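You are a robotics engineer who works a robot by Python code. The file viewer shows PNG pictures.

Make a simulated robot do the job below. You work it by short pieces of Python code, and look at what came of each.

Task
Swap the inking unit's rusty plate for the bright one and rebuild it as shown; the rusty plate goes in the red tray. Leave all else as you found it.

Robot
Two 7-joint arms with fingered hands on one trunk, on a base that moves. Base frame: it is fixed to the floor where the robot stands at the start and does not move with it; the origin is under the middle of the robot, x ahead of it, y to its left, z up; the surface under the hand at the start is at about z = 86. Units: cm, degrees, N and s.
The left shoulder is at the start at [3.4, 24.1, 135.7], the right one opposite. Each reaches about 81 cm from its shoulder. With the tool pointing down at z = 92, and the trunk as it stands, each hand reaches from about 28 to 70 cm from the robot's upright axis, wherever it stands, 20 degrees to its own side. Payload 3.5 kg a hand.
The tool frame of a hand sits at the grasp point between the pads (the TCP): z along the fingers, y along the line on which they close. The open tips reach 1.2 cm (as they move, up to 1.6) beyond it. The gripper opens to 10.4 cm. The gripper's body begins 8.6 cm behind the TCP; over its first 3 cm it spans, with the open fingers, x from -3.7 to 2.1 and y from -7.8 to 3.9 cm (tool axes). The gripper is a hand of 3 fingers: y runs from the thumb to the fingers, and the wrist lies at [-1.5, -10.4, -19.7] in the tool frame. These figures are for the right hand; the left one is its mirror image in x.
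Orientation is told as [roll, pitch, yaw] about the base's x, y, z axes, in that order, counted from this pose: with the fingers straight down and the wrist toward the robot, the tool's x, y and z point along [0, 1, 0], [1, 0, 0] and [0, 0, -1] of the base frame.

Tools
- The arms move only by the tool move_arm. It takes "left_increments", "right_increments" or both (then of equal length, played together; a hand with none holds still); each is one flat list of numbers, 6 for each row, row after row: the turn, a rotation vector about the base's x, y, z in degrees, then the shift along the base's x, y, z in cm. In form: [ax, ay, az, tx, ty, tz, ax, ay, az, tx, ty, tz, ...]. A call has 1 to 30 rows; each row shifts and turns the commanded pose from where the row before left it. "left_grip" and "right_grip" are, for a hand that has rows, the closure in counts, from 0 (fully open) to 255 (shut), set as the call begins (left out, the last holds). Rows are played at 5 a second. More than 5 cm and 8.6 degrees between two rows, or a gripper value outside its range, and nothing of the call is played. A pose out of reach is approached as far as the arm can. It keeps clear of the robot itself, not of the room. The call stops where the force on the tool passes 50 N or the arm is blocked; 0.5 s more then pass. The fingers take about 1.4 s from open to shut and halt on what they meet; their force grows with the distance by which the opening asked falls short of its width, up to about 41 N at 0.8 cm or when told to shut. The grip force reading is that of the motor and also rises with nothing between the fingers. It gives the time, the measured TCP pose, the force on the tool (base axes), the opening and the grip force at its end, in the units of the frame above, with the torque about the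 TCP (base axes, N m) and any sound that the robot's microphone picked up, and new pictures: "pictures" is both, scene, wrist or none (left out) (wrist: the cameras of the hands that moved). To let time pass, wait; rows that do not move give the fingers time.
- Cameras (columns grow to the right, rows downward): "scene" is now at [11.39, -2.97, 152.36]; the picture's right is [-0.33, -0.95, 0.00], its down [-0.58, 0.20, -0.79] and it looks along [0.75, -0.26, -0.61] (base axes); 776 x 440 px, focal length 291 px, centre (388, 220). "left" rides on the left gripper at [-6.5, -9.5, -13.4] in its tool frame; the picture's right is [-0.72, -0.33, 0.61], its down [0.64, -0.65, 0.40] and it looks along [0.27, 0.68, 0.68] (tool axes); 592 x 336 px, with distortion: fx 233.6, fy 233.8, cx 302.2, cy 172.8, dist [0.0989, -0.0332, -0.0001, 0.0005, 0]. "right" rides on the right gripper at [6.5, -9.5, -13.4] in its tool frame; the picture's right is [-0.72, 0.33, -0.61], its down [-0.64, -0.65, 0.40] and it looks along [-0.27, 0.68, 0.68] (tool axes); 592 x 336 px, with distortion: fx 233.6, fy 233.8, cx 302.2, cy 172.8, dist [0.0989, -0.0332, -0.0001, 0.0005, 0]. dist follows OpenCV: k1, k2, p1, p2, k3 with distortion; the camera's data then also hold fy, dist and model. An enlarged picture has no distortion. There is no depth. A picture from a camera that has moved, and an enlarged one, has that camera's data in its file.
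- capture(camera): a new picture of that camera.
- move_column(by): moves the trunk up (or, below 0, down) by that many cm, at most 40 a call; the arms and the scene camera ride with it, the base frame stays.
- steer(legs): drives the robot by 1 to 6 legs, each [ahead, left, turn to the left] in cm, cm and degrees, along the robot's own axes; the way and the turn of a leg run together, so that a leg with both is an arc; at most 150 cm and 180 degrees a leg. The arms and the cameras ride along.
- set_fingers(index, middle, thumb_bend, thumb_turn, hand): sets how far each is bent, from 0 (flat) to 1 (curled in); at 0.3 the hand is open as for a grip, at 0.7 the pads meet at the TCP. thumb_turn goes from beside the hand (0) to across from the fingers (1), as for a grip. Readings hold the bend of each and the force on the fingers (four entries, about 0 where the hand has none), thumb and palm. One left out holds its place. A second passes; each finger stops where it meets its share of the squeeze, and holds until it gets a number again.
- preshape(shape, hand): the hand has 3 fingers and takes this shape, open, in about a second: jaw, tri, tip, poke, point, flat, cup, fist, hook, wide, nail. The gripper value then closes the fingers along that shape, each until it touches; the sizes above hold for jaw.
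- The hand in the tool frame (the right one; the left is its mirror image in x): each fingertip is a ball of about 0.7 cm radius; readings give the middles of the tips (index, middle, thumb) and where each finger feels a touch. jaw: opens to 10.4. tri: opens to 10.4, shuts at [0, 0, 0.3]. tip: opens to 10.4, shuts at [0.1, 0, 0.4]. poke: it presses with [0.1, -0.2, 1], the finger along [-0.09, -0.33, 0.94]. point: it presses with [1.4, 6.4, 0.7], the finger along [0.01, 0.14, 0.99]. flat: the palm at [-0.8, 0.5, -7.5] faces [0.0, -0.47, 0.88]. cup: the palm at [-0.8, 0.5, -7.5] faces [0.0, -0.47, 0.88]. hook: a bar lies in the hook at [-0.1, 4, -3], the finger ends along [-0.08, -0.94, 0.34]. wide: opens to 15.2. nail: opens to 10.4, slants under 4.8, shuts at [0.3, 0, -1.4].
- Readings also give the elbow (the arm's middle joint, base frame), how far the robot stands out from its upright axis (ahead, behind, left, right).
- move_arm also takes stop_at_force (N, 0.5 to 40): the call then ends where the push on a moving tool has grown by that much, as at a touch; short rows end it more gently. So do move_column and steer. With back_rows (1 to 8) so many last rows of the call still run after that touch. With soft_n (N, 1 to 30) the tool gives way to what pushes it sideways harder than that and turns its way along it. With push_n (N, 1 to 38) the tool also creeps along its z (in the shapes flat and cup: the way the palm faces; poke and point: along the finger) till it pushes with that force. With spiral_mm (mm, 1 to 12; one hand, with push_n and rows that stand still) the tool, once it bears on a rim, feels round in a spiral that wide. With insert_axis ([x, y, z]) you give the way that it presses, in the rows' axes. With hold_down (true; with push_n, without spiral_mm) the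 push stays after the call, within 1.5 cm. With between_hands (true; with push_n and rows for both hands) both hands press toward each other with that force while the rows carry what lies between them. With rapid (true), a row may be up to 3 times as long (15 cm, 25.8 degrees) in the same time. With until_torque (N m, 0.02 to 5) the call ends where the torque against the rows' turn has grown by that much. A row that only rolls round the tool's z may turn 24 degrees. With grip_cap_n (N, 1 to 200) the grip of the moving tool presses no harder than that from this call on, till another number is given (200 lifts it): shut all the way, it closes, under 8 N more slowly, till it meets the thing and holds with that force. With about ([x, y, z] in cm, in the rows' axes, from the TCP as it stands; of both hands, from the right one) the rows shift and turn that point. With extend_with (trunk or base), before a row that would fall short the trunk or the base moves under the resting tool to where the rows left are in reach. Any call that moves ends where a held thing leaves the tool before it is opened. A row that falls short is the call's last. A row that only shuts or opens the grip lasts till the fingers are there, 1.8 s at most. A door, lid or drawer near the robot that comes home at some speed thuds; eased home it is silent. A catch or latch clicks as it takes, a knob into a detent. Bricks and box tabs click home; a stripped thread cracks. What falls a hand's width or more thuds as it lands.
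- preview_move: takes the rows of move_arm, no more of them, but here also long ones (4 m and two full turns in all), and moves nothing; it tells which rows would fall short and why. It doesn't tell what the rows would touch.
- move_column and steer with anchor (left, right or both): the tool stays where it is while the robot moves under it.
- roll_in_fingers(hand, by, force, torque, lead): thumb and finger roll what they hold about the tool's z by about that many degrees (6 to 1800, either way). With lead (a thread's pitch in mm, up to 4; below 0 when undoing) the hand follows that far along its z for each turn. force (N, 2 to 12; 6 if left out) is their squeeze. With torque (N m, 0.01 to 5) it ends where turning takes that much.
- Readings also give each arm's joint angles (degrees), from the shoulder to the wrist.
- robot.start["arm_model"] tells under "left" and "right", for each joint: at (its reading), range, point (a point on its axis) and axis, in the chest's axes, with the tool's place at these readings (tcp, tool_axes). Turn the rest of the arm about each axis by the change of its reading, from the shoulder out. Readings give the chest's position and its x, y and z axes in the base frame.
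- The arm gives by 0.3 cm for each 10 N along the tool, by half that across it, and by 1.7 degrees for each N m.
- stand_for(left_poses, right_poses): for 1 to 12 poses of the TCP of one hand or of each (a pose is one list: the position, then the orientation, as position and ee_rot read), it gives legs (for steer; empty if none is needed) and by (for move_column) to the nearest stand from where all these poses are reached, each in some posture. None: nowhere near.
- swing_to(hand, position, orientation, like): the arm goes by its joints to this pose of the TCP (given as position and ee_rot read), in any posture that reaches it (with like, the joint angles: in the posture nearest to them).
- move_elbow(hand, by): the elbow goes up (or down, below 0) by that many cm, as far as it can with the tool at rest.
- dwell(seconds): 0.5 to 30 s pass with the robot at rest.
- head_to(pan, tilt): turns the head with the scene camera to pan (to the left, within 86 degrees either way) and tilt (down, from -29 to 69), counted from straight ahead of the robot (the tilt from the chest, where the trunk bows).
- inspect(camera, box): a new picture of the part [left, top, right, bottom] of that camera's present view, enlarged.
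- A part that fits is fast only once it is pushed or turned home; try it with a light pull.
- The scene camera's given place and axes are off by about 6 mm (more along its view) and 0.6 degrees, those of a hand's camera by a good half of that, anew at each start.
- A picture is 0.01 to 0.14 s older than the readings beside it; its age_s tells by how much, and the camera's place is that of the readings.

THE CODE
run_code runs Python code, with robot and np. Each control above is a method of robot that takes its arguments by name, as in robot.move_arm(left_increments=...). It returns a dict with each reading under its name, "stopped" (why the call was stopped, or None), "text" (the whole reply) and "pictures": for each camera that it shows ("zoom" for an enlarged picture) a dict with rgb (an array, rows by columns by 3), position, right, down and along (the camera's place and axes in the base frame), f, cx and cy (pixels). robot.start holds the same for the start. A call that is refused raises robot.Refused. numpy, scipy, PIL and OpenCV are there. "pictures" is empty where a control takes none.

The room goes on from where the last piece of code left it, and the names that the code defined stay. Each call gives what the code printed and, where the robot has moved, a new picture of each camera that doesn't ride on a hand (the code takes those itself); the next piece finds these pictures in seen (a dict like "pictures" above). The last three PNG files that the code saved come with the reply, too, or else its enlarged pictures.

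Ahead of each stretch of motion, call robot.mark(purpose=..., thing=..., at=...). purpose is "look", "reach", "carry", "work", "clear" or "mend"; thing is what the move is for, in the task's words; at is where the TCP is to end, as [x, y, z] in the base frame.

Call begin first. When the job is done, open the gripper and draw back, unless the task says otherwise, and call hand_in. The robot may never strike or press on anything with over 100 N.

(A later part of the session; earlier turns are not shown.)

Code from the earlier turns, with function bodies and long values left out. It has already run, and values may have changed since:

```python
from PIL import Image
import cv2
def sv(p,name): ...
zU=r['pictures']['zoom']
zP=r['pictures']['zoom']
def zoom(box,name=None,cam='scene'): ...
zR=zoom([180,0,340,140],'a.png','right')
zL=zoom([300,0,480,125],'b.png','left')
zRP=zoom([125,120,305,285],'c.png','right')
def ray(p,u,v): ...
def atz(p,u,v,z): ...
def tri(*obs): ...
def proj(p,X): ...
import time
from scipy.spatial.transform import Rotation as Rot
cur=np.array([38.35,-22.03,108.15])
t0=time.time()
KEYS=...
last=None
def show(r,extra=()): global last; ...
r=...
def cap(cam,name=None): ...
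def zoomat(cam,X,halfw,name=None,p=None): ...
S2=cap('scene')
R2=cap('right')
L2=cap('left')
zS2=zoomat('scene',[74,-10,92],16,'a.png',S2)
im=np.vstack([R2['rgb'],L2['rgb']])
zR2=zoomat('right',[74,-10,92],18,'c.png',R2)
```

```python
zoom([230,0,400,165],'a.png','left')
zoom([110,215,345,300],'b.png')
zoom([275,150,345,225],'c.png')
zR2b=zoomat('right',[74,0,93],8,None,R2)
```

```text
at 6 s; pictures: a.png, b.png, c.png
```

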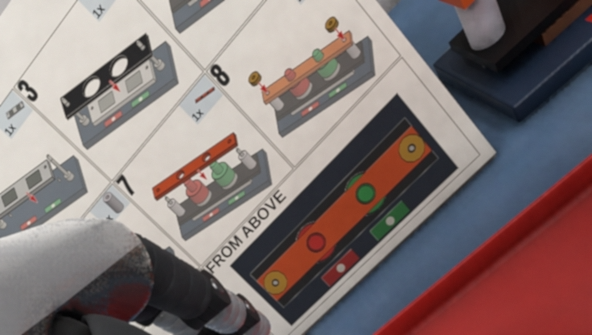

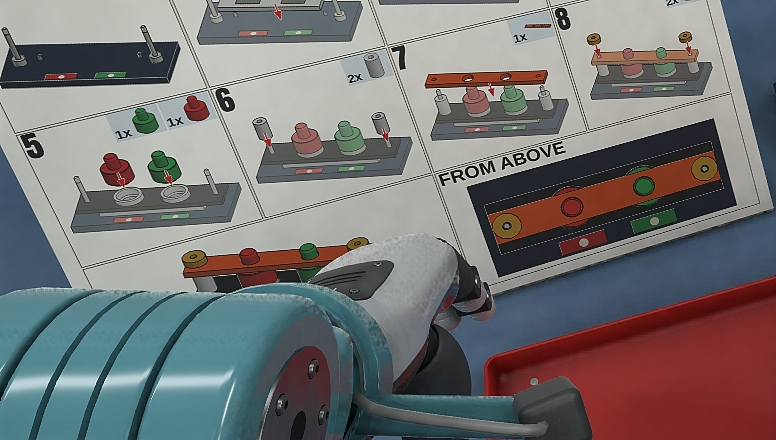

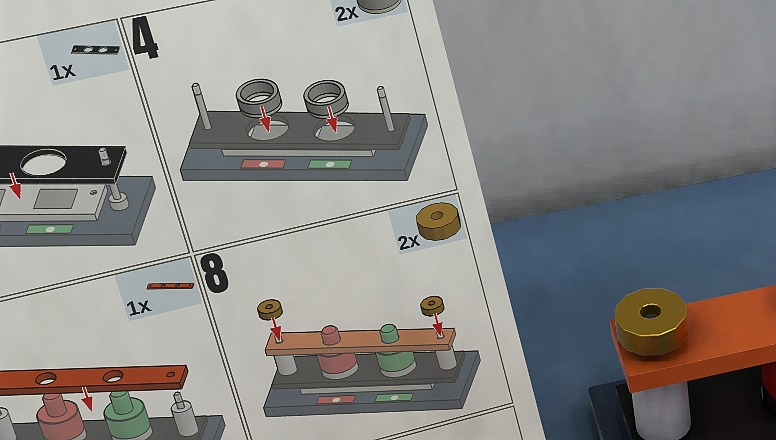

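```python
from scipy.spatial.transform import Slerp
R0=np.array([[0,1,0],[1,0,0],[0,0,-1]],float).T
def Rof(rpy): return Rot.from_euler('xyz',rpy,degrees=True)
def toolR(rpy): return Rof(rpy).as_matrix()@R0
def pose(h='right'): return np.array(last[h+'_position'],float),np.array(last[h+'_ee_rot'],float)
def smooth_path(pts,rad=3.0):
    """polyline with rounded corners -> dense points and for each the fractional waypoint index"""
    pts=[np.array(p,float) for p in pts]; out=[pts[0]]; idx=[0.0]
    for i in range(1,len(pts)-1):
        a,b,c=pts[i-1],pts[i],pts[i+1]
        l1=np.linalg.norm(b-a);l2=np.linalg.norm(c-b)
        if l1<1e-6 or l2<1e-6: out.append(b);idx.append(i);continue
        r1=min(rad,l1*0.5);r2=min(rad,l2*0.5)
        p0=b+(a-b)*r1/l1;p2=b+(c-b)*r2/l2
        for t in np.linspace(0,1,9):
            out.append((1-t)**2*p0+2*t*(1-t)*b+t*t*p2); idx.append(i-r1/l1+t*(r1/l1+r2/l2))
    out.append(pts[-1]);idx.append(len(pts)-1.0)
    return np.array(out),np.array(idx)
def rows_to(wps,h='right',step=3.5,astep=7.0,rad=3.0,n=None,start=None,ease=True):
    """wps: list of (pos, rpy or yaw or None). returns rows (n x 6)"""
    p0,r0=start if start is not None else pose(h)
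    P=[p0];Rs=[Rof(r0)]
    for w in wps:
        P.append(np.array(w[0],float)); o=w[1] if len(w)>1 else None
        Rs.append(Rs[-1] if o is None else Rof([0,0,o] if np.isscalar(o) else o))
    D,I=smooth_path(P,rad)
    sl=Slerp(np.arange(len(P)),Rot.concatenate(Rs))
    # densify
    tt=np.linspace(0,len(D)-1,400); Dd=np.array([np.interp(tt,np.arange(len(D)),D[:,k]) for k in range(3)]).T; Id=np.interp(tt,np.arange(len(D)),I)
    Rd=sl(np.clip(Id,0,len(P)-1))
    ds=np.maximum(np.linalg.norm(np.diff(Dd,axis=0),axis=1)/step,np.degrees((Rd[1:]*Rd[:-1].inv()).magnitude())/astep)+1e-9
    s=np.r_[0,np.cumsum(ds)]
    m=n or max(1,int(np.ceil(s[-1]*(1.3 if ease and s[-1]>2 else 1))))
    u=np.linspace(0,1,m+1)
    if ease and m>2: u=u-0.28*np.sin(2*np.pi*u)/(2*np.pi)
    k=np.interp(u*s[-1],s,np.arange(400))
    Q=np.array([np.interp(k,np.arange(400),Dd[:,j]) for j in range(3)]).T
    RQ=sl(np.clip(np.interp(k,np.arange(400),Id),0,len(P)-1))
    return np.hstack([np.degrees((RQ[1:]*RQ[:-1].inv()).as_rotvec()),np.diff(Q,axis=0)])
def fl(rows): return [round(float(x),4) for x in np.asarray(rows).ravel()]
def go(wps,grip=None,step=3.5,rad=3.0,astep=7.0,ease=True,n=None,pre=0,post=0,**kw):
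    rows=rows_to(wps,step=step,rad=rad,astep=astep,ease=ease,n=n)
    rows=np.vstack([np.zeros((pre,6)),rows,np.zeros((post,6))])
    a=dict(right_increments=fl(rows),**kw)
    if grip is not None: a['right_grip']=int(grip)
    r=robot.move_arm(**a); show(r); return r
last=robot.start.copy(); last.update(r)
print(pose(),pose('left'))
def camof(p,rpy,h):
    T=toolR(rpy); s=1 if h=='right' else -1
    c=dict(position=np.array(p)+T@np.array([6.5*s,-9.5,-13.4]),right=T@np.array([-0.72,0.33*s,-0.61*s]),down=T@np.array([-0.64*s,-0.65,0.40]),along=T@np.array([-0.27*s,0.68,0.68]),f=233.6,cx=302.2,cy=172.8,dist=np.array([0.0989,-0.0332,0,0,0]))
    return c
for P,o in [([50,52,104],[0,0,-55]),([52,50,104],[0,-20,-45]),([52,50,106],[0,-25,-40]),([50,50,108],[0,-25,-40])]:
    c=camof(P,o,'left'); print(P,o,c['position'],[proj(c,X) for X in ([74,1,97],[74,-21,97],[74,-10,88],[48,-19,88],[42,12,86])])
    print(robot.preview_move(left_increments=fl(rows_to([(P,o)],'left')))['text'])
print(robot.preview_move(right_increments=fl(rows_to([([62,-16,104],0),([74,-21,103],0)])))['text'])
```

```text
(array([ 49.13,  -8.07, 100.07]), array([-0.1, -0.1,  0. ])) (array([ 50.59,  24.07, 101.15]), array([0. , 0.1, 0.1]))
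[50, 52, 104] [0, 0, -55] [ 39.23  56.05 117.4 ] [array([273.52,  20.39]), array([288.59, -35.3 ]), array([303.15,  21.86]), array([400.24, -71.91]), array([443.02,  11.59])]
every row is in reach
left fingertips at the last pose, as now bent (base frame): [[52.8, 46.9, 103.7], [54.3, 47.7, 103.6], [46.6, 56.8, 103.8]]
[52, 50, 104] [0, -20, -45] [ 37.85  54.96 113.34] [array([358.53,  56.66]), array([386.22,   8.56]), array([391.23,  58.77]), array([522.31, -37.61]), array([571.38,  42.61])]
every row is in reach
left fingertips at the last pose, as now bent (base frame): [[55.5, 45.6, 105.7], [56.8, 46.7, 105.7], [48.1, 53.8, 101.8]]
[52, 50, 106] [0, -25, -40] [ 36.89  54.2  114.13] [array([391.67,  63.45]), array([425.19,  12.75]), array([427.57,  64.73]), array([581.07, -34.9 ]), array([632.62,  57.05])]
every row is in reach
left fingertips at the last pose, as now bent (base frame): [[55.7, 46.0, 108.2], [56.9, 47.2, 108.2], [48.0, 53.3, 103.3]]
[50, 50, 108] [0, -25, -40] [ 34.89  54.2  116.13] [array([389.41,  73.95]), array([421.88,  24.12]), array([424.17,  74.13]), array([570.5, -17.9]), array([612.84,  76.5 ])]
left hand would fall short: row 4 (row 4: joint 4 at its end (1 is at the shoulder); short by 2.0 cm and 3.0 degrees; another posture of the arm reaches the last pose; with extend_with the robot looks for a place from which the rows are in reach)
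left fingertips at the last pose, as now bent (base frame): [[53.7, 46.0, 110.2], [54.9, 47.2, 110.2], [46.0, 53.3, 105.4]]
every row is in reach
right fingertips at the last pose, as now bent (base frame): [[79.8, -20.4, 102.7], [79.9, -22.1, 102.6], [68.1, -21.0, 102.8]]
at 6 s; pictures: scene
```

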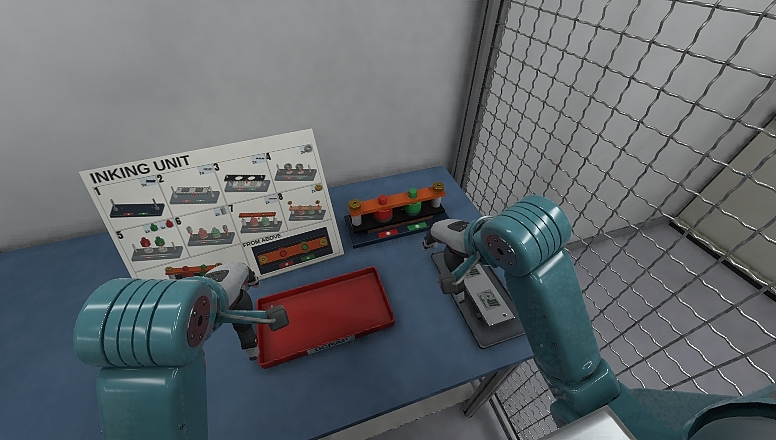

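```python
robot.mark(purpose='reach',thing='right nut',at=[64,-17,103])
rl=rows_to([([54,51,102],[0,-22,-48])],'left'); rr=rows_to([([64,-17,103],0)],n=len(rl))
print(robot.preview_move(left_increments=fl(rl),right_increments=fl(rr))['text'])
r=robot.move_arm(left_increments=fl(rl),right_increments=fl(rr)); show(r,['left_position','left_ee_rot','left_elbow'])
R3=cap('right'); L3=cap('left'); S3=cap('scene')
zR3=zoomat('right',[73,-10,92],17,'a.png',R3); zL3=zoomat('left',[74,-10,92],17,'b.png',L3); sv(R3,'c.png'); P3=pose()
```

```text
every row is in reach
left fingertips at the last pose, as now bent (base frame): [[57.2, 46.5, 103.9], [58.6, 47.5, 103.9], [50.4, 55.0, 99.6]]
right fingertips at the last pose, as now bent (base frame): [[69.8, -16.5, 102.7], [69.9, -18.2, 102.6], [58.1, -17.1, 102.8]]
t: 8.8 | stopped: None | position: [63.88, -17.02, 102.99] | ee_rot: [-0.1, -0.1, 0.0] | contact_force: [-0.2, -0.7, -0.3] | moment: [-0.01, -0.03, 0.0] | opening: 10.36 | grip_force: 0.0 | finger forces: [0.1, 0.0, 0.0, 0.0, 0.0, 0.1] | fingertips: [[0.64, 5.66, 0.32], [-1.03, 5.88, 0.42], [-0.02, -5.94, 0.15]] | joint angles: [34.6, 19.3, 0.5, 107.2, 19.5, -99.7, 5.2] | elbow: [32.57, -20.12, 104.42] | left_position: [53.97, 50.9, 102.1] | left_ee_rot: [0.3, -22.4, -48.1] | left_elbow: [19.66, 57.06, 104.71]
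   >> left joints allow a turn about the tool's z of: [150.0, -110.0]
   >> right joints allow a turn about the tool's z of: [160.0, -130.0]
at 9 s; pictures: scene, a.png, b.png, c.png
```

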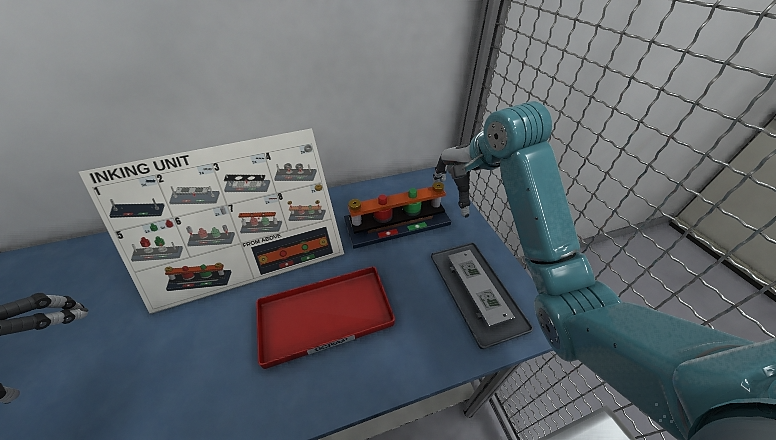

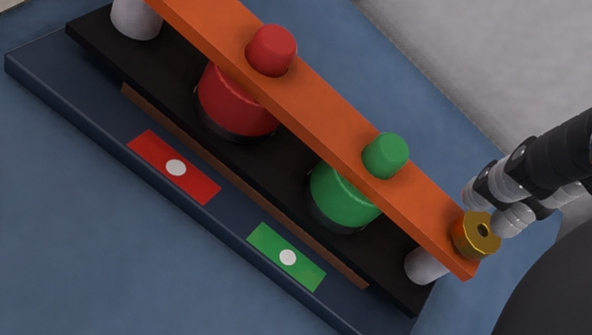

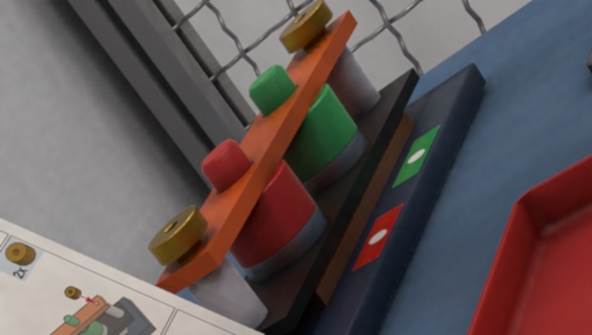

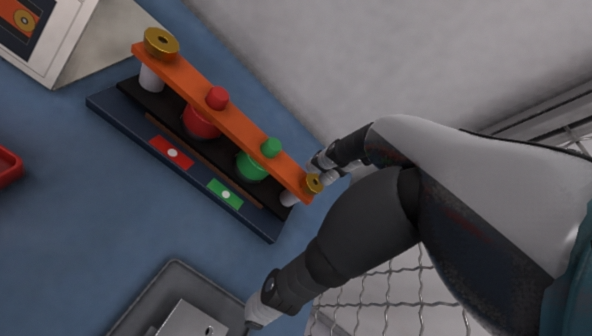

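```python
zR3a=zoom([130,15,200,75],None,'right'); zR3b=zoom([285,160,345,210],None,'right')
zS3=zoomat('scene',[74,-10,92],17,'b.png',S3)
zS3t=zoom([420,235,550,355],'c.png')
Image.fromarray(np.hstack([zR3a['rgb'],zR3b['rgb']])).save('a.png')
print(zR3a['f'],zR3b['f'])
```

```text
1357.4 1568.1
at 9 s; pictures: b.png, c.png, a.png
```

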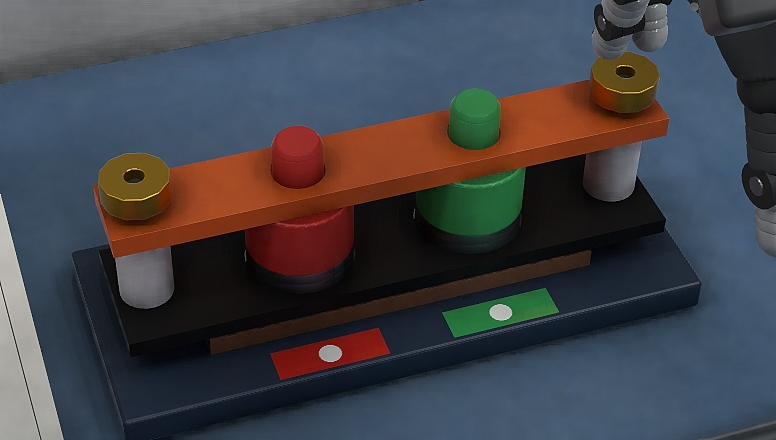

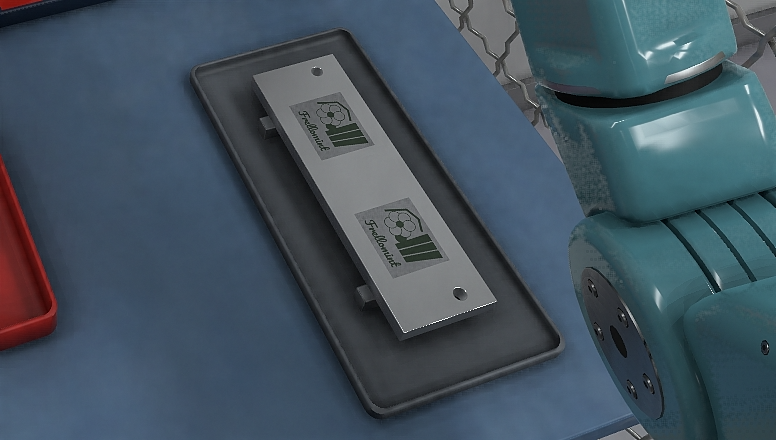

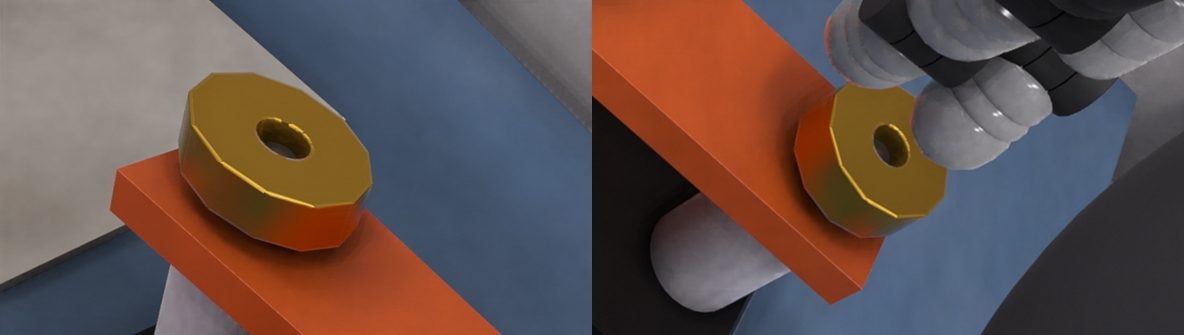

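```python
from scipy.optimize import least_squares
OBS=[]  # (pic, cam, epoch, name, u, v)
def add(p,cam,ep,**pts):
    for n,(u,v) in pts.items(): OBS.append((p,cam,ep,n,u,v))
def dotc(p,u,v,r=14):
    im=p['rgb'].astype(float); u=int(u);v=int(v); w=im[max(0,v-r):v+r+1,max(0,u-r):u+r+1]
    m=w.min(axis=2); c=m[min(r,v),min(r,u)]; mask=(m>0.65*c).astype(np.uint8)
    n,lab=cv2.connectedComponents(mask); mk=lab==lab[min(r,v),min(r,u)]
    ys,xs=np.nonzero(mk); return (xs.mean()+max(0,u-r)+0.5,ys.mean()+max(0,v-r)+0.5)
add(zU,'scene',0,rd=dotc(zU,313,319),gd=dotc(zU,470,284),nL=(131,162),nR=(576,74),bFL=(121,380),bFR=(654,259),oFL=(107,213),oFR=(615,113))
add(zR,'right',0,rd=dotc(zR,232,169),gd=dotc(zR,305,239),nR=(440,217),bFL=(131,82),bFR=(376,321),oFL=(201,5),oFR=(433,248))
add(zL,'left',0,rd=dotc(zL,261,215),gd=dotc(zL,352,134),nL=(106,183),bFL=(172,309),bFR=(484,32))
add(zS2,'scene',1,rd=dotc(zS2,327,361),gd=dotc(zS2,507,317),nL=(120,174),nR=(639,63),oFL=(97,239),oFR=(685,113))
add(zS3,'scene',1,rd=dotc(zS3,330,353),gd=dotc(zS3,501,312),nL=(134,176),nR=(625,72),oFL=(110,238),oFR=(669,119),bFL=(124,424),bFR=(700,281))
add(zR2,'right',1,rd=dotc(zR2,189,172),bFL=(52,63))
add(zR3,'right',1,rd=dotc(zR3,176,167),gd=dotc(zR3,288,257),bFL=(5,56))
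add(zR3a,'right',1,nL=(284,138),oFL=(117,170)); add(zR3b,'right',1,nR=(299,146),oFR=(271,289))
add(zL3,'left',1,rd=dotc(zL3,378,236),gd=dotc(zL3,416,156),nL=(169,226),nR=(299,17),bFR=(474,64),oFR=(349,10))
add(zP,'scene',0,h1=(348,77),h2=(435,297),c1=(286,81),c2=(368,61),c3=(469,305),c4=(373,335))
add(zRP,'right',0,h1=(389,77),h2=(280,219),c1=(360,41),c2=(408,83),c3=(291,246),c4=(217,194))
add(zS3t,'scene',1,h1=(317,71),h2=(460,293),c1=(252,76),c2=(333,54),c3=(497,302),c4=(405,332))
SAMEZ=[['rd','gd','bFL','bFR'],['nL','nR'],['oFL','oFR'],['h1','h2','c1','c2','c3','c4']]
PRI={}  # name -> (xyz, sigma xyz)
CAL={c:np.zeros(6) for c in ('scene','left','right')}
def corr(p,c6,extra=None):
    M=np.array([p['right'],p['down'],p['along']],float).T
    U,_,Vt=np.linalg.svd(M);M=U@Vt
    q=dict(p); pos=np.array(p['position'],float)+M@c6[:3]; M=M@Rot.from_rotvec(np.radians(c6[3:6])).as_matrix()
    if extra is not None:
        pos=pos+extra[:3]; M=Rot.from_rotvec(np.radians(extra[3:])).as_matrix()@M
    q['position']=pos;q['right'],q['down'],q['along']=M.T
    return q
def BA(verbose=True):
    global PTS
    names=sorted({o[3] for o in OBS}); cams=['scene','left','right']
    keys=[];
    def key(p): return tuple(np.round(np.r_[p['position'],p['along']],3))
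    for o in OBS:
        if key(o[0]) not in keys: keys.append(key(o[0]))
    X0={}
    for n in names:
        ob=[(o[0],o[4],o[5]) for o in OBS if o[3]==n]
        X0[n]=PRI[n][0] if n in PRI else tri(*ob)[0]
    x0=np.r_[np.zeros(21),np.zeros(6*len(keys)),np.concatenate([X0[n] for n in names])]
    k0=21+6*len(keys)
    def res(x,det=False):
        r=[];P={n:x[k0+3*i:k0+3+3*i] for i,n in enumerate(names)};cache={}
        for p,cam,ep,n,u,v in OBS:
            if id(p) not in cache:
                k=keys.index(key(p)); cache[id(p)]=corr(p,x[6*cams.index(cam):6*cams.index(cam)+6],x[21+6*k:27+6*k])
            X=P[n]
            if ep==0: X=Rot.from_euler('z',x[20],degrees=True).apply(X)+np.r_[x[18:20],0]
            r+=list((proj(cache[id(p)],X)-[u,v])/1.5)
        if det: return np.array(r).reshape(-1,2)*1.5
        r+=list(x[0:3]/[.5,.5,.8])+list(x[3:6]/.5)+list(x[6:9]/.3)+list(x[9:12]/.3)+list(x[12:15]/.3)+list(x[15:18]/.3)+list(x[18:21]/[.2,.2,.15])
        r+=list((x[21:k0].reshape(-1,6)/[.04,.04,.04,.06,.06,.06]).ravel())
        for g in SAMEZ:
            g=[n for n in g if n in P]
            for n in g[1:]: r.append((P[n][2]-P[g[0]][2])/0.04)
        for n,(X,s) in PRI.items():
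            if n in P: r+=list((P[n]-X)/s)
        return np.array(r)
    s=least_squares(res,x0,loss='soft_l1',f_scale=2)
    x=s.x; C=np.linalg.inv(s.jac.T@s.jac); sd=np.sqrt(np.diag(C))
    for i,c in enumerate(cams): CAL[c]=x[6*i:6*i+6]
    PTS={n:x[k0+3*i:k0+3+3*i] for i,n in enumerate(names)}
    if verbose:
        for i,c in enumerate(cams): print(c,CAL[c],sd[6*i:6*i+6])
        print('odo',x[18:21],'cost',s.cost, 'max view dev',np.abs(x[21:k0].reshape(-1,6)).max(0))
        for i,n in enumerate(names): print(n,PTS[n],sd[k0+3*i:k0+3+3*i])
        e=res(x,True); print('rms',np.sqrt((e**2).mean()),[(OBS[i][1],OBS[i][2],OBS[i][3],e[i].round(1)) for i in np.where(np.abs(e).max(1)>3)[0]])
BA()
```

```text
scene [-0.11  0.1  -0.11 -0.   -0.47 -0.24] [0.3  0.33 0.25 0.24 0.2  0.15]
left [-0.02  0.1  -0.02  0.09 -0.37 -0.27] [0.24 0.22 0.23 0.19 0.21 0.19]
right [-0.07 -0.05  0.08 -0.11 -0.06  0.15] [0.2  0.22 0.2  0.18 0.19 0.16]
odo [ 0.08 -0.04 -0.07] cost 19.134207342403542 max view dev [0.   0.01 0.   0.02 0.01 0.01]
bFL [70.05  3.91 88.06] [0.17 0.19 0.26]
bFR [ 69.4  -22.8   88.06] [0.19 0.22 0.26]
c1 [ 58.81 -16.17  88.83] [0.23 0.22 0.29]
c2 [ 58.66 -21.94  88.84] [0.24 0.24 0.29]
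c3 [ 40.72 -21.39  88.84] [0.21 0.24 0.29]
c4 [ 40.85 -15.69  88.84] [0.2  0.22 0.29]
gd [ 70.68 -13.48  88.09] [0.18 0.2  0.26]
h1 [ 57.78 -20.22  88.84] [0.23 0.23 0.29]
h2 [ 41.78 -19.78  88.84] [0.21 0.23 0.29]
nL [75.46  1.41 96.74] [0.16 0.19 0.24]
nR [ 74.82 -20.54  96.75] [0.19 0.21 0.25]
oFL [73.74  2.93 95.15] [0.17 0.19 0.25]
oFR [ 73.01 -21.98  95.14] [0.2  0.22 0.25]
rd [70.91 -5.49 88.08] [0.17 0.19 0.26]
rms 0.7642358385533998 [('scene', 0, 'oFL', array([0. , 3.5]))]
at 9 s; pictures: none, as the robot has not moved
```

```python
def C(p,cam): return corr(p,CAL[cam])
def circ(c,r,z,n=48):
    t=np.linspace(0,2*np.pi,n+1); return np.c_[c[0]+r*np.cos(t),c[1]+r*np.sin(t),np.full(n+1,z)]
def rect(c,hx,hy,z,yaw=0):
    P=np.array([[-hx,-hy,0],[hx,-hy,0],[hx,hy,0],[-hx,hy,0],[-hx,-hy,0]],float)
    return Rof([0,0,yaw]).apply(P)+[c[0],c[1],z]
def overlay(p,cam,curves,name=None,scale=2,crop=None):
    q=C(p,cam); im=cv2.resize(np.ascontiguousarray(p['rgb']),None,fx=scale,fy=scale,interpolation=cv2.INTER_CUBIC)
    im=(255*(im/255.)**0.7).astype(np.uint8)
    cols=[(0,255,255),(255,255,0),(255,0,255),(0,255,0)]
    for i,cv in enumerate(curves):
        uv=np.array([proj(q,X) for X in cv])*scale-0.5
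        cv2.polylines(im,[np.round(uv*16).astype(np.int32)],False,cols[i%4],1,cv2.LINE_AA,4)
    if name: Image.fromarray(im).save(name)
    return im
UY=-1.6
def setunit():
    global UC
    UC=(PTS['nL']+PTS['nR'])/2
setunit()
def U(a,b,z): return np.array([UC[0],UC[1],0])+Rof([0,0,UY]).apply([a,b,0])+[0,0,z]
cv_=[]
for s in (1,-1):
    cv_+=[circ(U(0,11*s,0),1.5,96.75),circ(U(0,11*s,0),1.5,95.5),circ(U(0,11*s,0),1.1,89.9),circ(U(0,4*s,0),1.0,97.0),circ(U(0,4*s,0),2.2,91.0),circ(U(0,4*s,0),2.2,93.3)]
cv_+=[rect(UC,1.7,12.5,95.15,UY),rect(UC,1.7,12.5,94.2,UY),rect(UC,3.0,12.5,89.9,UY),rect(UC,5.3,13.4,88.07,UY),rect(UC,5.3,13.4,86.6,UY)]
overlay(zS3,'scene',cv_,'a.png'); overlay(zR3,'right',cv_,'b.png'); overlay(zL3,'left',cv_,'c.png');
```

```text
at 9 s; pictures: a.png, b.png, c.png
```

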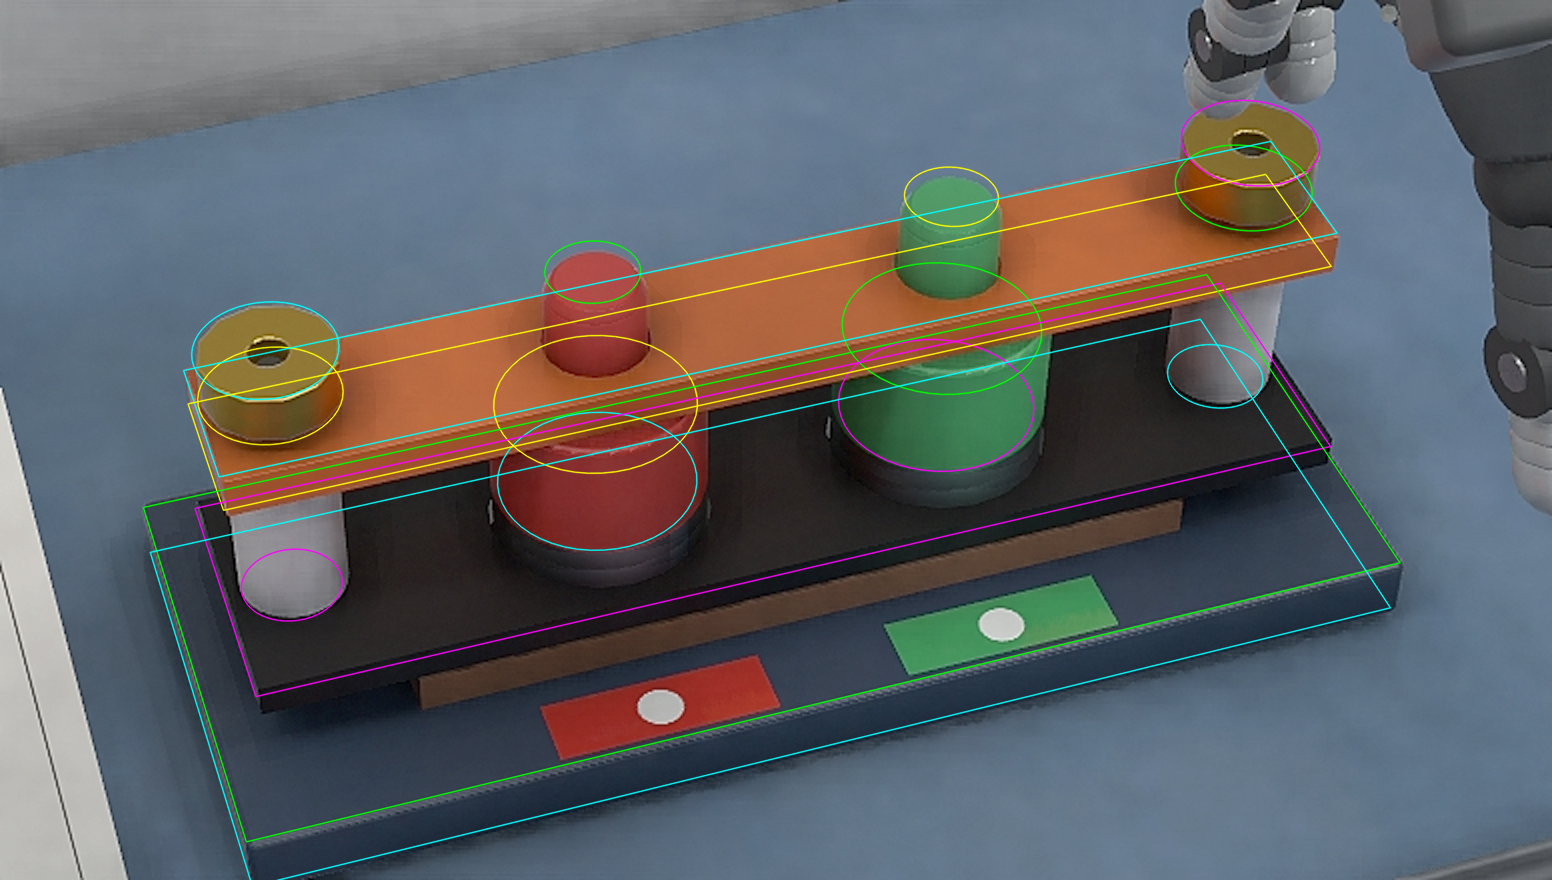

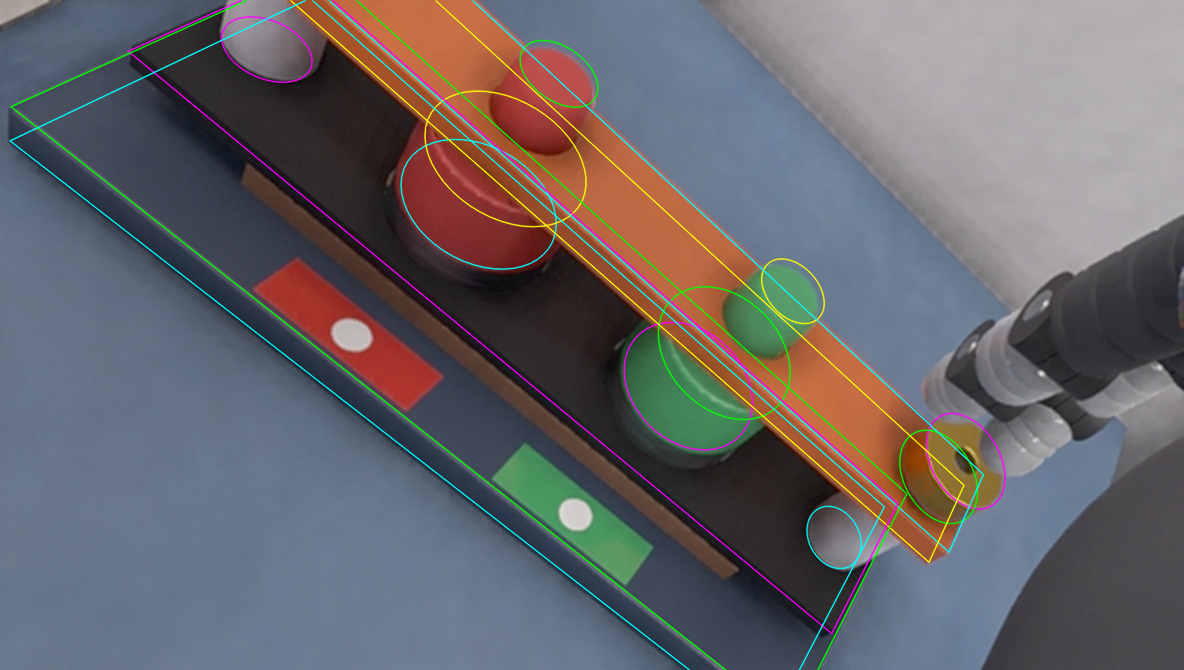

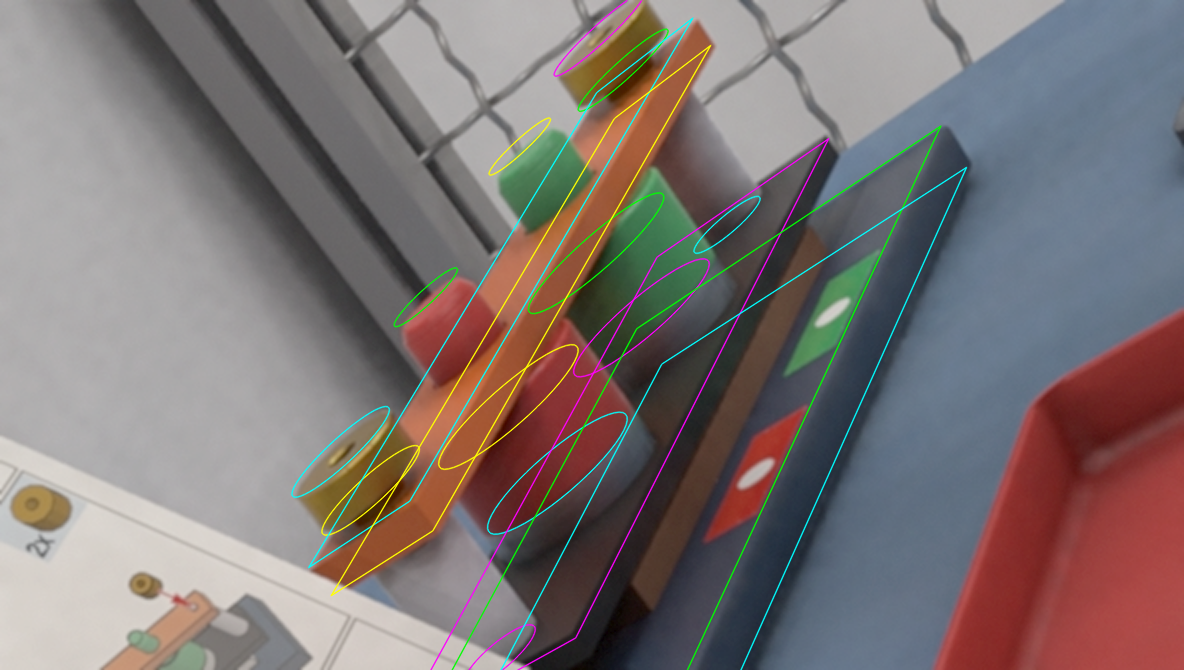

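```python
robot.mark(purpose='reach',thing='right nut',at=[74.8,-20.4,99.6])
r=go([([73.5,-20.2,102],UY),([74.82,-20.4,99.6],UY)],grip=125,step=2.5)
R4=cap('right','c.png'); P4=pose()
zR4=zoomat('right',U(0,-11,96.5),6,'a.png',R4); zR4b=zoomat('right',U(-3,0,90),13,'b.png',R4)
```

```text
t: 10.7 | stopped: None | position: [74.93, -20.44, 99.63] | ee_rot: [0.0, 0.2, -1.5] | contact_force: [0.4, 0.1, 0.4] | moment: [-0.01, 0.01, 0.0] | opening: 5.12 | grip_force: 0.1 | finger forces: [0.1, 0.0, 0.0, 0.0, 0.0, 0.0] | fingertips: [[0.62, 3.33, 0.41], [-1.04, 3.38, 0.41], [0.03, -3.46, 0.31]] | joint angles: [50.5, 17.8, -3.2, 69.9, 17.6, -79.2, -1.8] | elbow: [38.46, -19.11, 109.68]
   >> right joints allow a turn about the tool's z of: [80.0, -50.0]
at 11 s; pictures: scene, c.png, a.png, b.png
```

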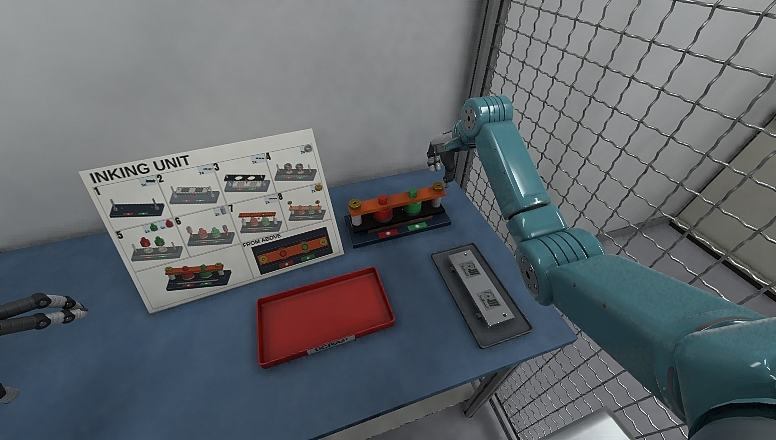

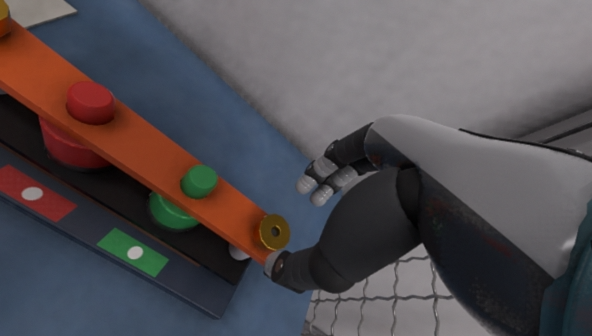

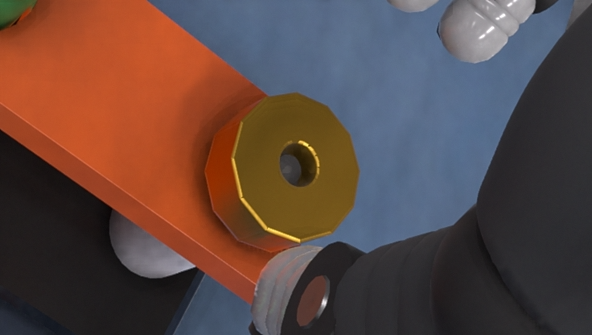

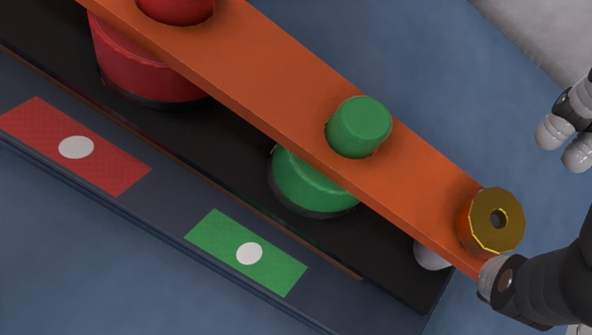

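```python
add(zR4,'right',1,nR=(299.5,164)); add(zR4b,'right',1,rd=dotc(zR4b,76,147,22),gd=dotc(zR4b,249,253,18))
BA(); setunit()
def tips(r=None):
    r=r or last; T=toolR(r['right_ee_rot']); return np.array(r['right_position'])+np.array(r['right_fingertips'])@T.T
def ball(c,rad,campos):
    d=c-campos;d/=np.linalg.norm(d);a=np.cross(d,[0,0,1.]);a/=np.linalg.norm(a);b=np.cross(d,a);t=np.linspace(0,2*np.pi,41)[:,None]
    return c+rad*(a*np.cos(t)+b*np.sin(t))
zT4=zoomat('right',P4[0]+[0,0,-0.4],7,None,R4)
overlay(zT4,'right',[ball(t,0.7,zT4['position']) for t in tips()]+[circ(PTS['nR'],1.45,PTS['nR'][2])],'a.png')
zT4s=zoomat('scene',P4[0]+[0,0,-1.4],7)
overlay(zT4s,'scene',[ball(t,0.7,zT4s['position']) for t in tips()]+[circ(PTS['nR'],1.45,PTS['nR'][2])],'b.png',scale=1.5);
```

```text
scene [-0.08  0.07 -0.08 -0.01 -0.55 -0.31] [0.29 0.32 0.24 0.24 0.2  0.14]
left [-0.05  0.09  0.    0.05 -0.38 -0.32] [0.24 0.21 0.23 0.19 0.21 0.18]
right [-0.01 -0.04  0.13  0.01 -0.15  0.08] [0.19 0.21 0.2  0.15 0.16 0.15]
odo [ 0.05 -0.04 -0.06] cost 20.167360834183356 max view dev [0.01 0.03 0.   0.03 0.   0.02]
bFL [70.06  3.96 88.08] [0.17 0.18 0.25]
bFR [ 69.46 -22.73  88.09] [0.18 0.2  0.25]
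c1 [ 58.89 -16.14  88.84] [0.22 0.21 0.28]
c2 [ 58.74 -21.91  88.84] [0.23 0.22 0.28]
c3 [ 40.81 -21.39  88.84] [0.2  0.23 0.28]
c4 [ 40.93 -15.69  88.84] [0.19 0.21 0.28]
gd [ 70.72 -13.41  88.12] [0.16 0.19 0.25]
h1 [ 57.86 -20.19  88.84] [0.22 0.22 0.28]
h2 [ 41.87 -19.78  88.84] [0.2  0.22 0.28]
nL [75.49  1.47 96.76] [0.16 0.18 0.24]
nR [ 74.89 -20.47  96.76] [0.17 0.2  0.24]
oFL [73.76  2.99 95.17] [0.17 0.18 0.25]
oFR [ 73.08 -21.92  95.16] [0.18 0.2  0.25]
rd [70.94 -5.43 88.1 ] [0.16 0.18 0.24]
rms 0.7537723625664263 [('scene', 0, 'oFL', array([0.1, 3.5]))]
at 11 s; pictures: a.png, b.png
```

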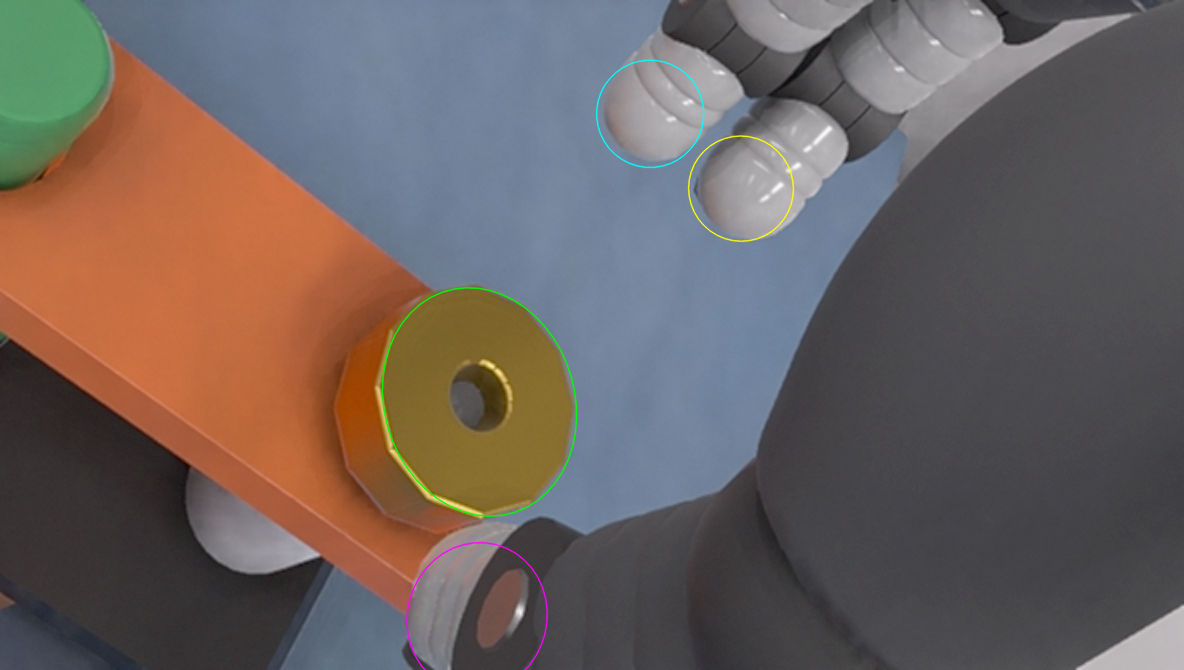

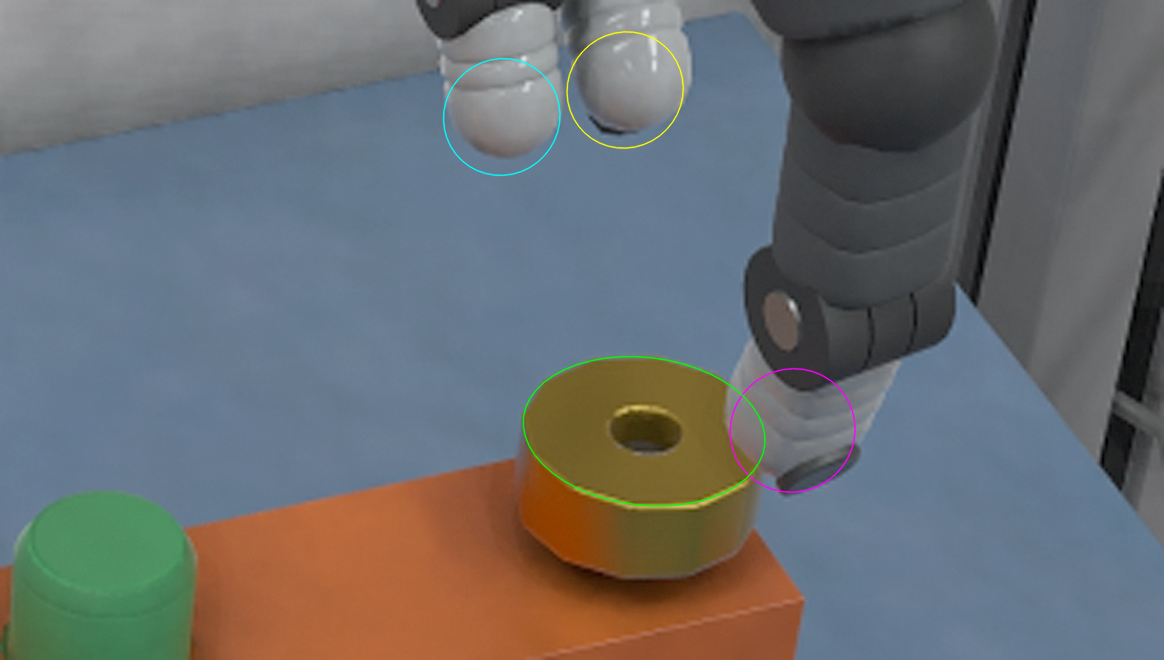

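```python
def grip(val,cap_n=None,rows=1,**kw):
    a=dict(right_increments=[0]*6*rows,right_grip=int(val),**kw)
    if cap_n: a['grip_cap_n']=cap_n
    r=robot.move_arm(**a); show(r); return r
robot.mark(purpose='reach',thing='right nut',at=[74.88,-20.35,96.45])
r=go([([74.86,-20.35,96.45],UY)],step=1.2,stop_at_force=6)
if not r['stopped']:
    r=grip(255,20); print(r['text'])
    zG=zoomat('right',U(0,-11,96.5),6,'a.png'); zoomat('left',U(0,-11,96),6,'b.png')
```

```text
t: 12.3 | stopped: None | position: [74.88, -20.31, 96.54] | ee_rot: [0.0, 0.1, -1.5] | contact_force: [0.7, -0.3, 0.0] | moment: [0.01, 0.01, 0.03] | opening: 5.12 | grip_force: 0.0 | finger forces: [0.1, 0.0, 0.0, 0.0, 0.0, 0.1] | fingertips: [[0.62, 3.33, 0.41], [-1.04, 3.38, 0.41], [0.03, -3.46, 0.31]] | joint angles: [47.9, 17.3, -3.3, 67.8, 17.3, -74.6, -2.2] | elbow: [37.52, -19.12, 108.68]
   >> right joints allow a turn about the tool's z of: [80.0, -50.0]
t: 14.3 | stopped: None | position: [74.83, -20.3, 96.35] | ee_rot: [0.0, 0.1, -1.5] | contact_force: [3.4, 0.5, 0.9] | moment: [0.0, -0.02, 0.0] | opening: 2.02 | grip_force: 16.7 | finger forces: [10.2, 5.0, 0.0, 0.1, 12.4, 0.0] | fingertips: [[0.67, 1.61, 0.4], [-1.12, 1.62, 0.44], [0.07, -1.91, 0.35]] | joint angles: [47.9, 17.3, -3.3, 67.8, 17.3, -74.5, -2.1] | elbow: [37.74, -18.93, 108.76]
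   >> right joints allow a turn about the tool's z of: [80.0, -50.0]
t: 14.3
left_position: [54.02, 51.07, 102.13]
left_ee_rot: [0.3, -22.1, -47.9]
left_contact_force: [-0.5, -0.3, -1.1]
left_mean force: [-0.07, -0.06, -0.11]
left_moment: [0.01, 0.01, 0.0]
left_opening: 10.32
left_grip_force: 0.0
left_shape: jaw
left_bend: [0.3, 0.3, 0.3, 0.97]
left_finger forces: [0.1, 0.0, 0.0, 0.0, 0.0, 0.1]
left_fingertips: [[-0.61, 5.82, 0.26], [1.1, 5.86, 0.38], [0.05, -5.9, 0.17]]
left_joint angles: [7.1, 37.5, 26.4, 104.1, 86.0, -83.5, -49.9]
left_elbow: [19.66, 57.06, 104.71]
right_position: [74.83, -20.3, 96.35]
right_ee_rot: [0.0, 0.1, -1.5]
right_contact_force: [3.4, 0.5, 0.9]
right_mean force: [0.79, 0.39, -0.02]
right_moment: [0.0, -0.02, 0.0]
right_opening: 2.02
right_grip_force: 16.7
right_shape: jaw
right_bend: [0.63, 0.63, 0.61, 1.0]
right_finger forces: [10.2, 5.0, 0.0, 0.1, 12.4, 0.0]
right_fingertips: [[0.67, 1.61, 0.4], [-1.12, 1.62, 0.44], [0.07, -1.91, 0.35]]
right_touch: [[0.48, 1.2, 0.42], [-1.07, 1.09, 0.39], [-0.1, -1.55, 0.28]]
right_joint angles: [47.9, 17.3, -3.3, 67.8, 17.3, -74.5, -2.1]
right_elbow: [37.74, -18.93, 108.76]
right joints allow a turn about the tool's z of: [80.0, -50.0]
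trunk travel left (down, up): [-37.2, 38.2]
robot x, y, heading: [10.85, 13.79, -0.4]
stands out: [69.6, 24.0, 56.6, 39.5]
chest position: [13.73, 13.92, 127.86]
chest axes: [[0.997, 0.0001, -0.0775], [-0.0001, 1.0, -0.0001], [0.0775, 0.0001, 0.997]]
head pan, tilt: [-19.9, 45.0]
at 14 s; pictures: scene, a.png, b.png
```

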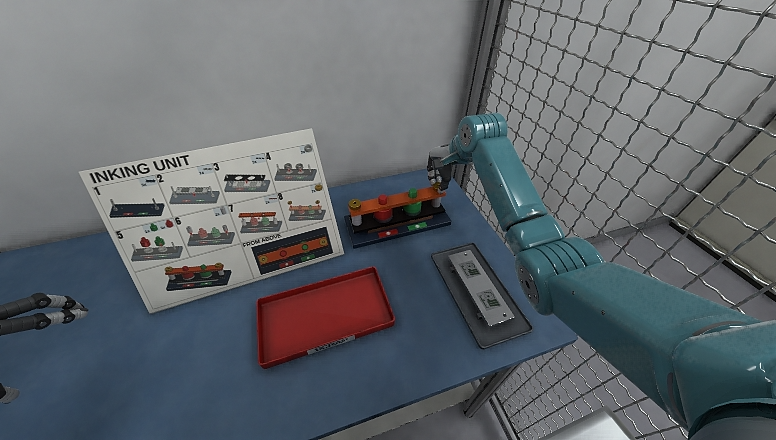

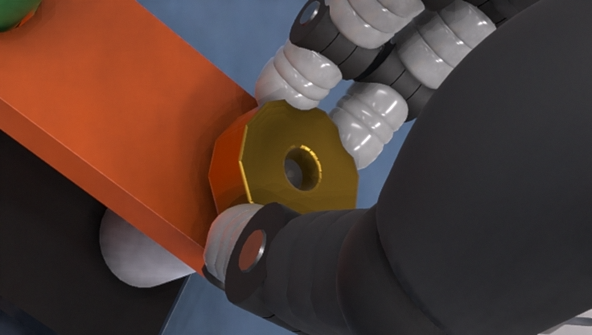

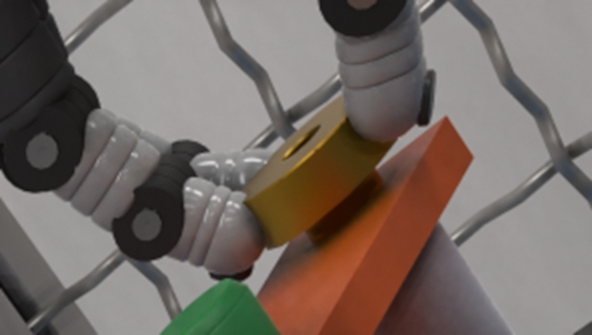

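```python
GR={}  # grasp records
def rec(name,X,halfw=6):
    GR[name]=dict(pose=pose(),r=last,z=zoomat('right',X,halfw))
GR['nR']=dict(pose=pose(),r=last,z=zG)
robot.mark(purpose='work',thing='right nut',at=[74.86,-20.35,97.6])
r=robot.move_arm(right_increments=[0,0,0,0,0,0.15]*8,stop_at_force=9); show(r,['right_mean force'])
zoomat('right',U(0,-11,96.5),6,'a.png'); zoomat('left',U(0,-11,96),6,'b.png');
```

```text
t: 16.1 | stopped: stopped in row 7 (right hand): the force on the tool changed by as much as was asked; the commanded pose now lies on the row's line, as far along as the tool got | position: [74.86, -20.26, 96.46] | ee_rot: [0.0, 0.1, -1.5] | contact_force: [2.8, 1.3, -2.1] | moment: [0.02, -0.01, -0.02] | opening: 1.77 | grip_force: 20.1 | finger forces: [13.6, 6.9, 0.0, 0.1, 17.2, 0.1] | fingertips: [[0.64, 1.56, 0.52], [-1.21, 1.66, 0.38], [0.07, -1.91, 0.35]] | joint angles: [47.9, 17.2, -3.3, 68.0, 17.3, -74.7, -2.1] | elbow: [37.74, -18.93, 108.76] | mean force: None
   >> right joints allow a turn about the tool's z of: [80.0, -50.0]
   >> stopped in row 7 (right hand): the force on the tool changed by as much as was asked; the commanded pose now lies on the row's line, as far along as the tool got
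at 16 s; pictures: scene, a.png, b.png
```

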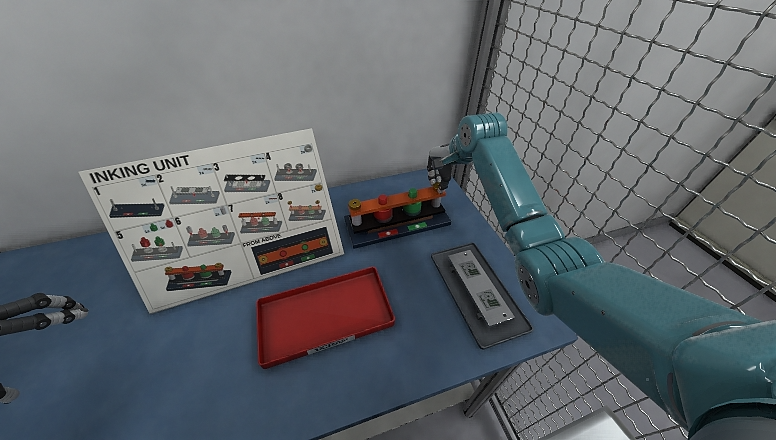

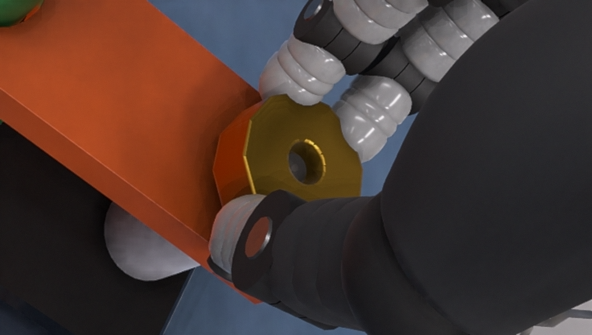

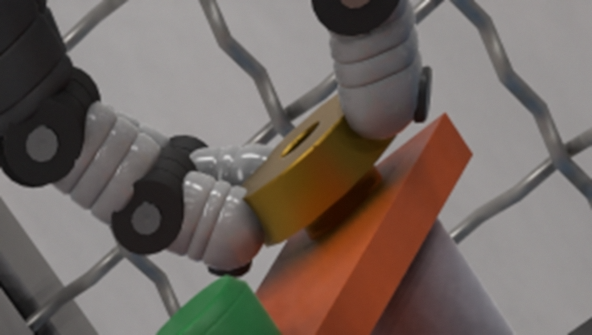

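```python
robot.mark(purpose='work',thing='right nut',at=[74.86,-20.3,96.45])
rows=[0,0,5,0,0,0]*8
print(robot.preview_move(right_increments=rows)['text'])
r=robot.move_arm(right_increments=rows,about=[0.0,-0.2,0],until_torque=0.3); show(r,['right_mean force'])
zoomat('right',U(0,-11,96.5),6,'a.png'); zoomat('left',U(0,-11,96),6,'b.png');
```

```text
every row is in reach
right fingertips at the last pose, as now bent (base frame): [[75.8, -18.9, 96.1], [77.0, -20.2, 96.2], [73.3, -21.4, 96.3]]
t: 18.1 | stopped: None | position: [74.73, -20.25, 96.54] | ee_rot: [0.4, 0.1, 38.1] | contact_force: [0.4, 2.9, -2.2] | moment: [0.02, 0.0, -0.01] | opening: 1.77 | grip_force: 19.7 | finger forces: [13.3, 7.1, 0.1, 0.0, 17.0, 0.1] | fingertips: [[0.64, 1.56, 0.52], [-1.21, 1.66, 0.38], [0.07, -1.91, 0.35]] | joint angles: [60.0, 21.6, -4.1, 43.6, 44.7, -76.8, -51.6] | elbow: [40.35, -20.94, 114.16] | mean force: None
   >> right joints allow a turn about the tool's z of: [120.0, -10.0]
at 18 s; pictures: scene, a.png, b.png
```

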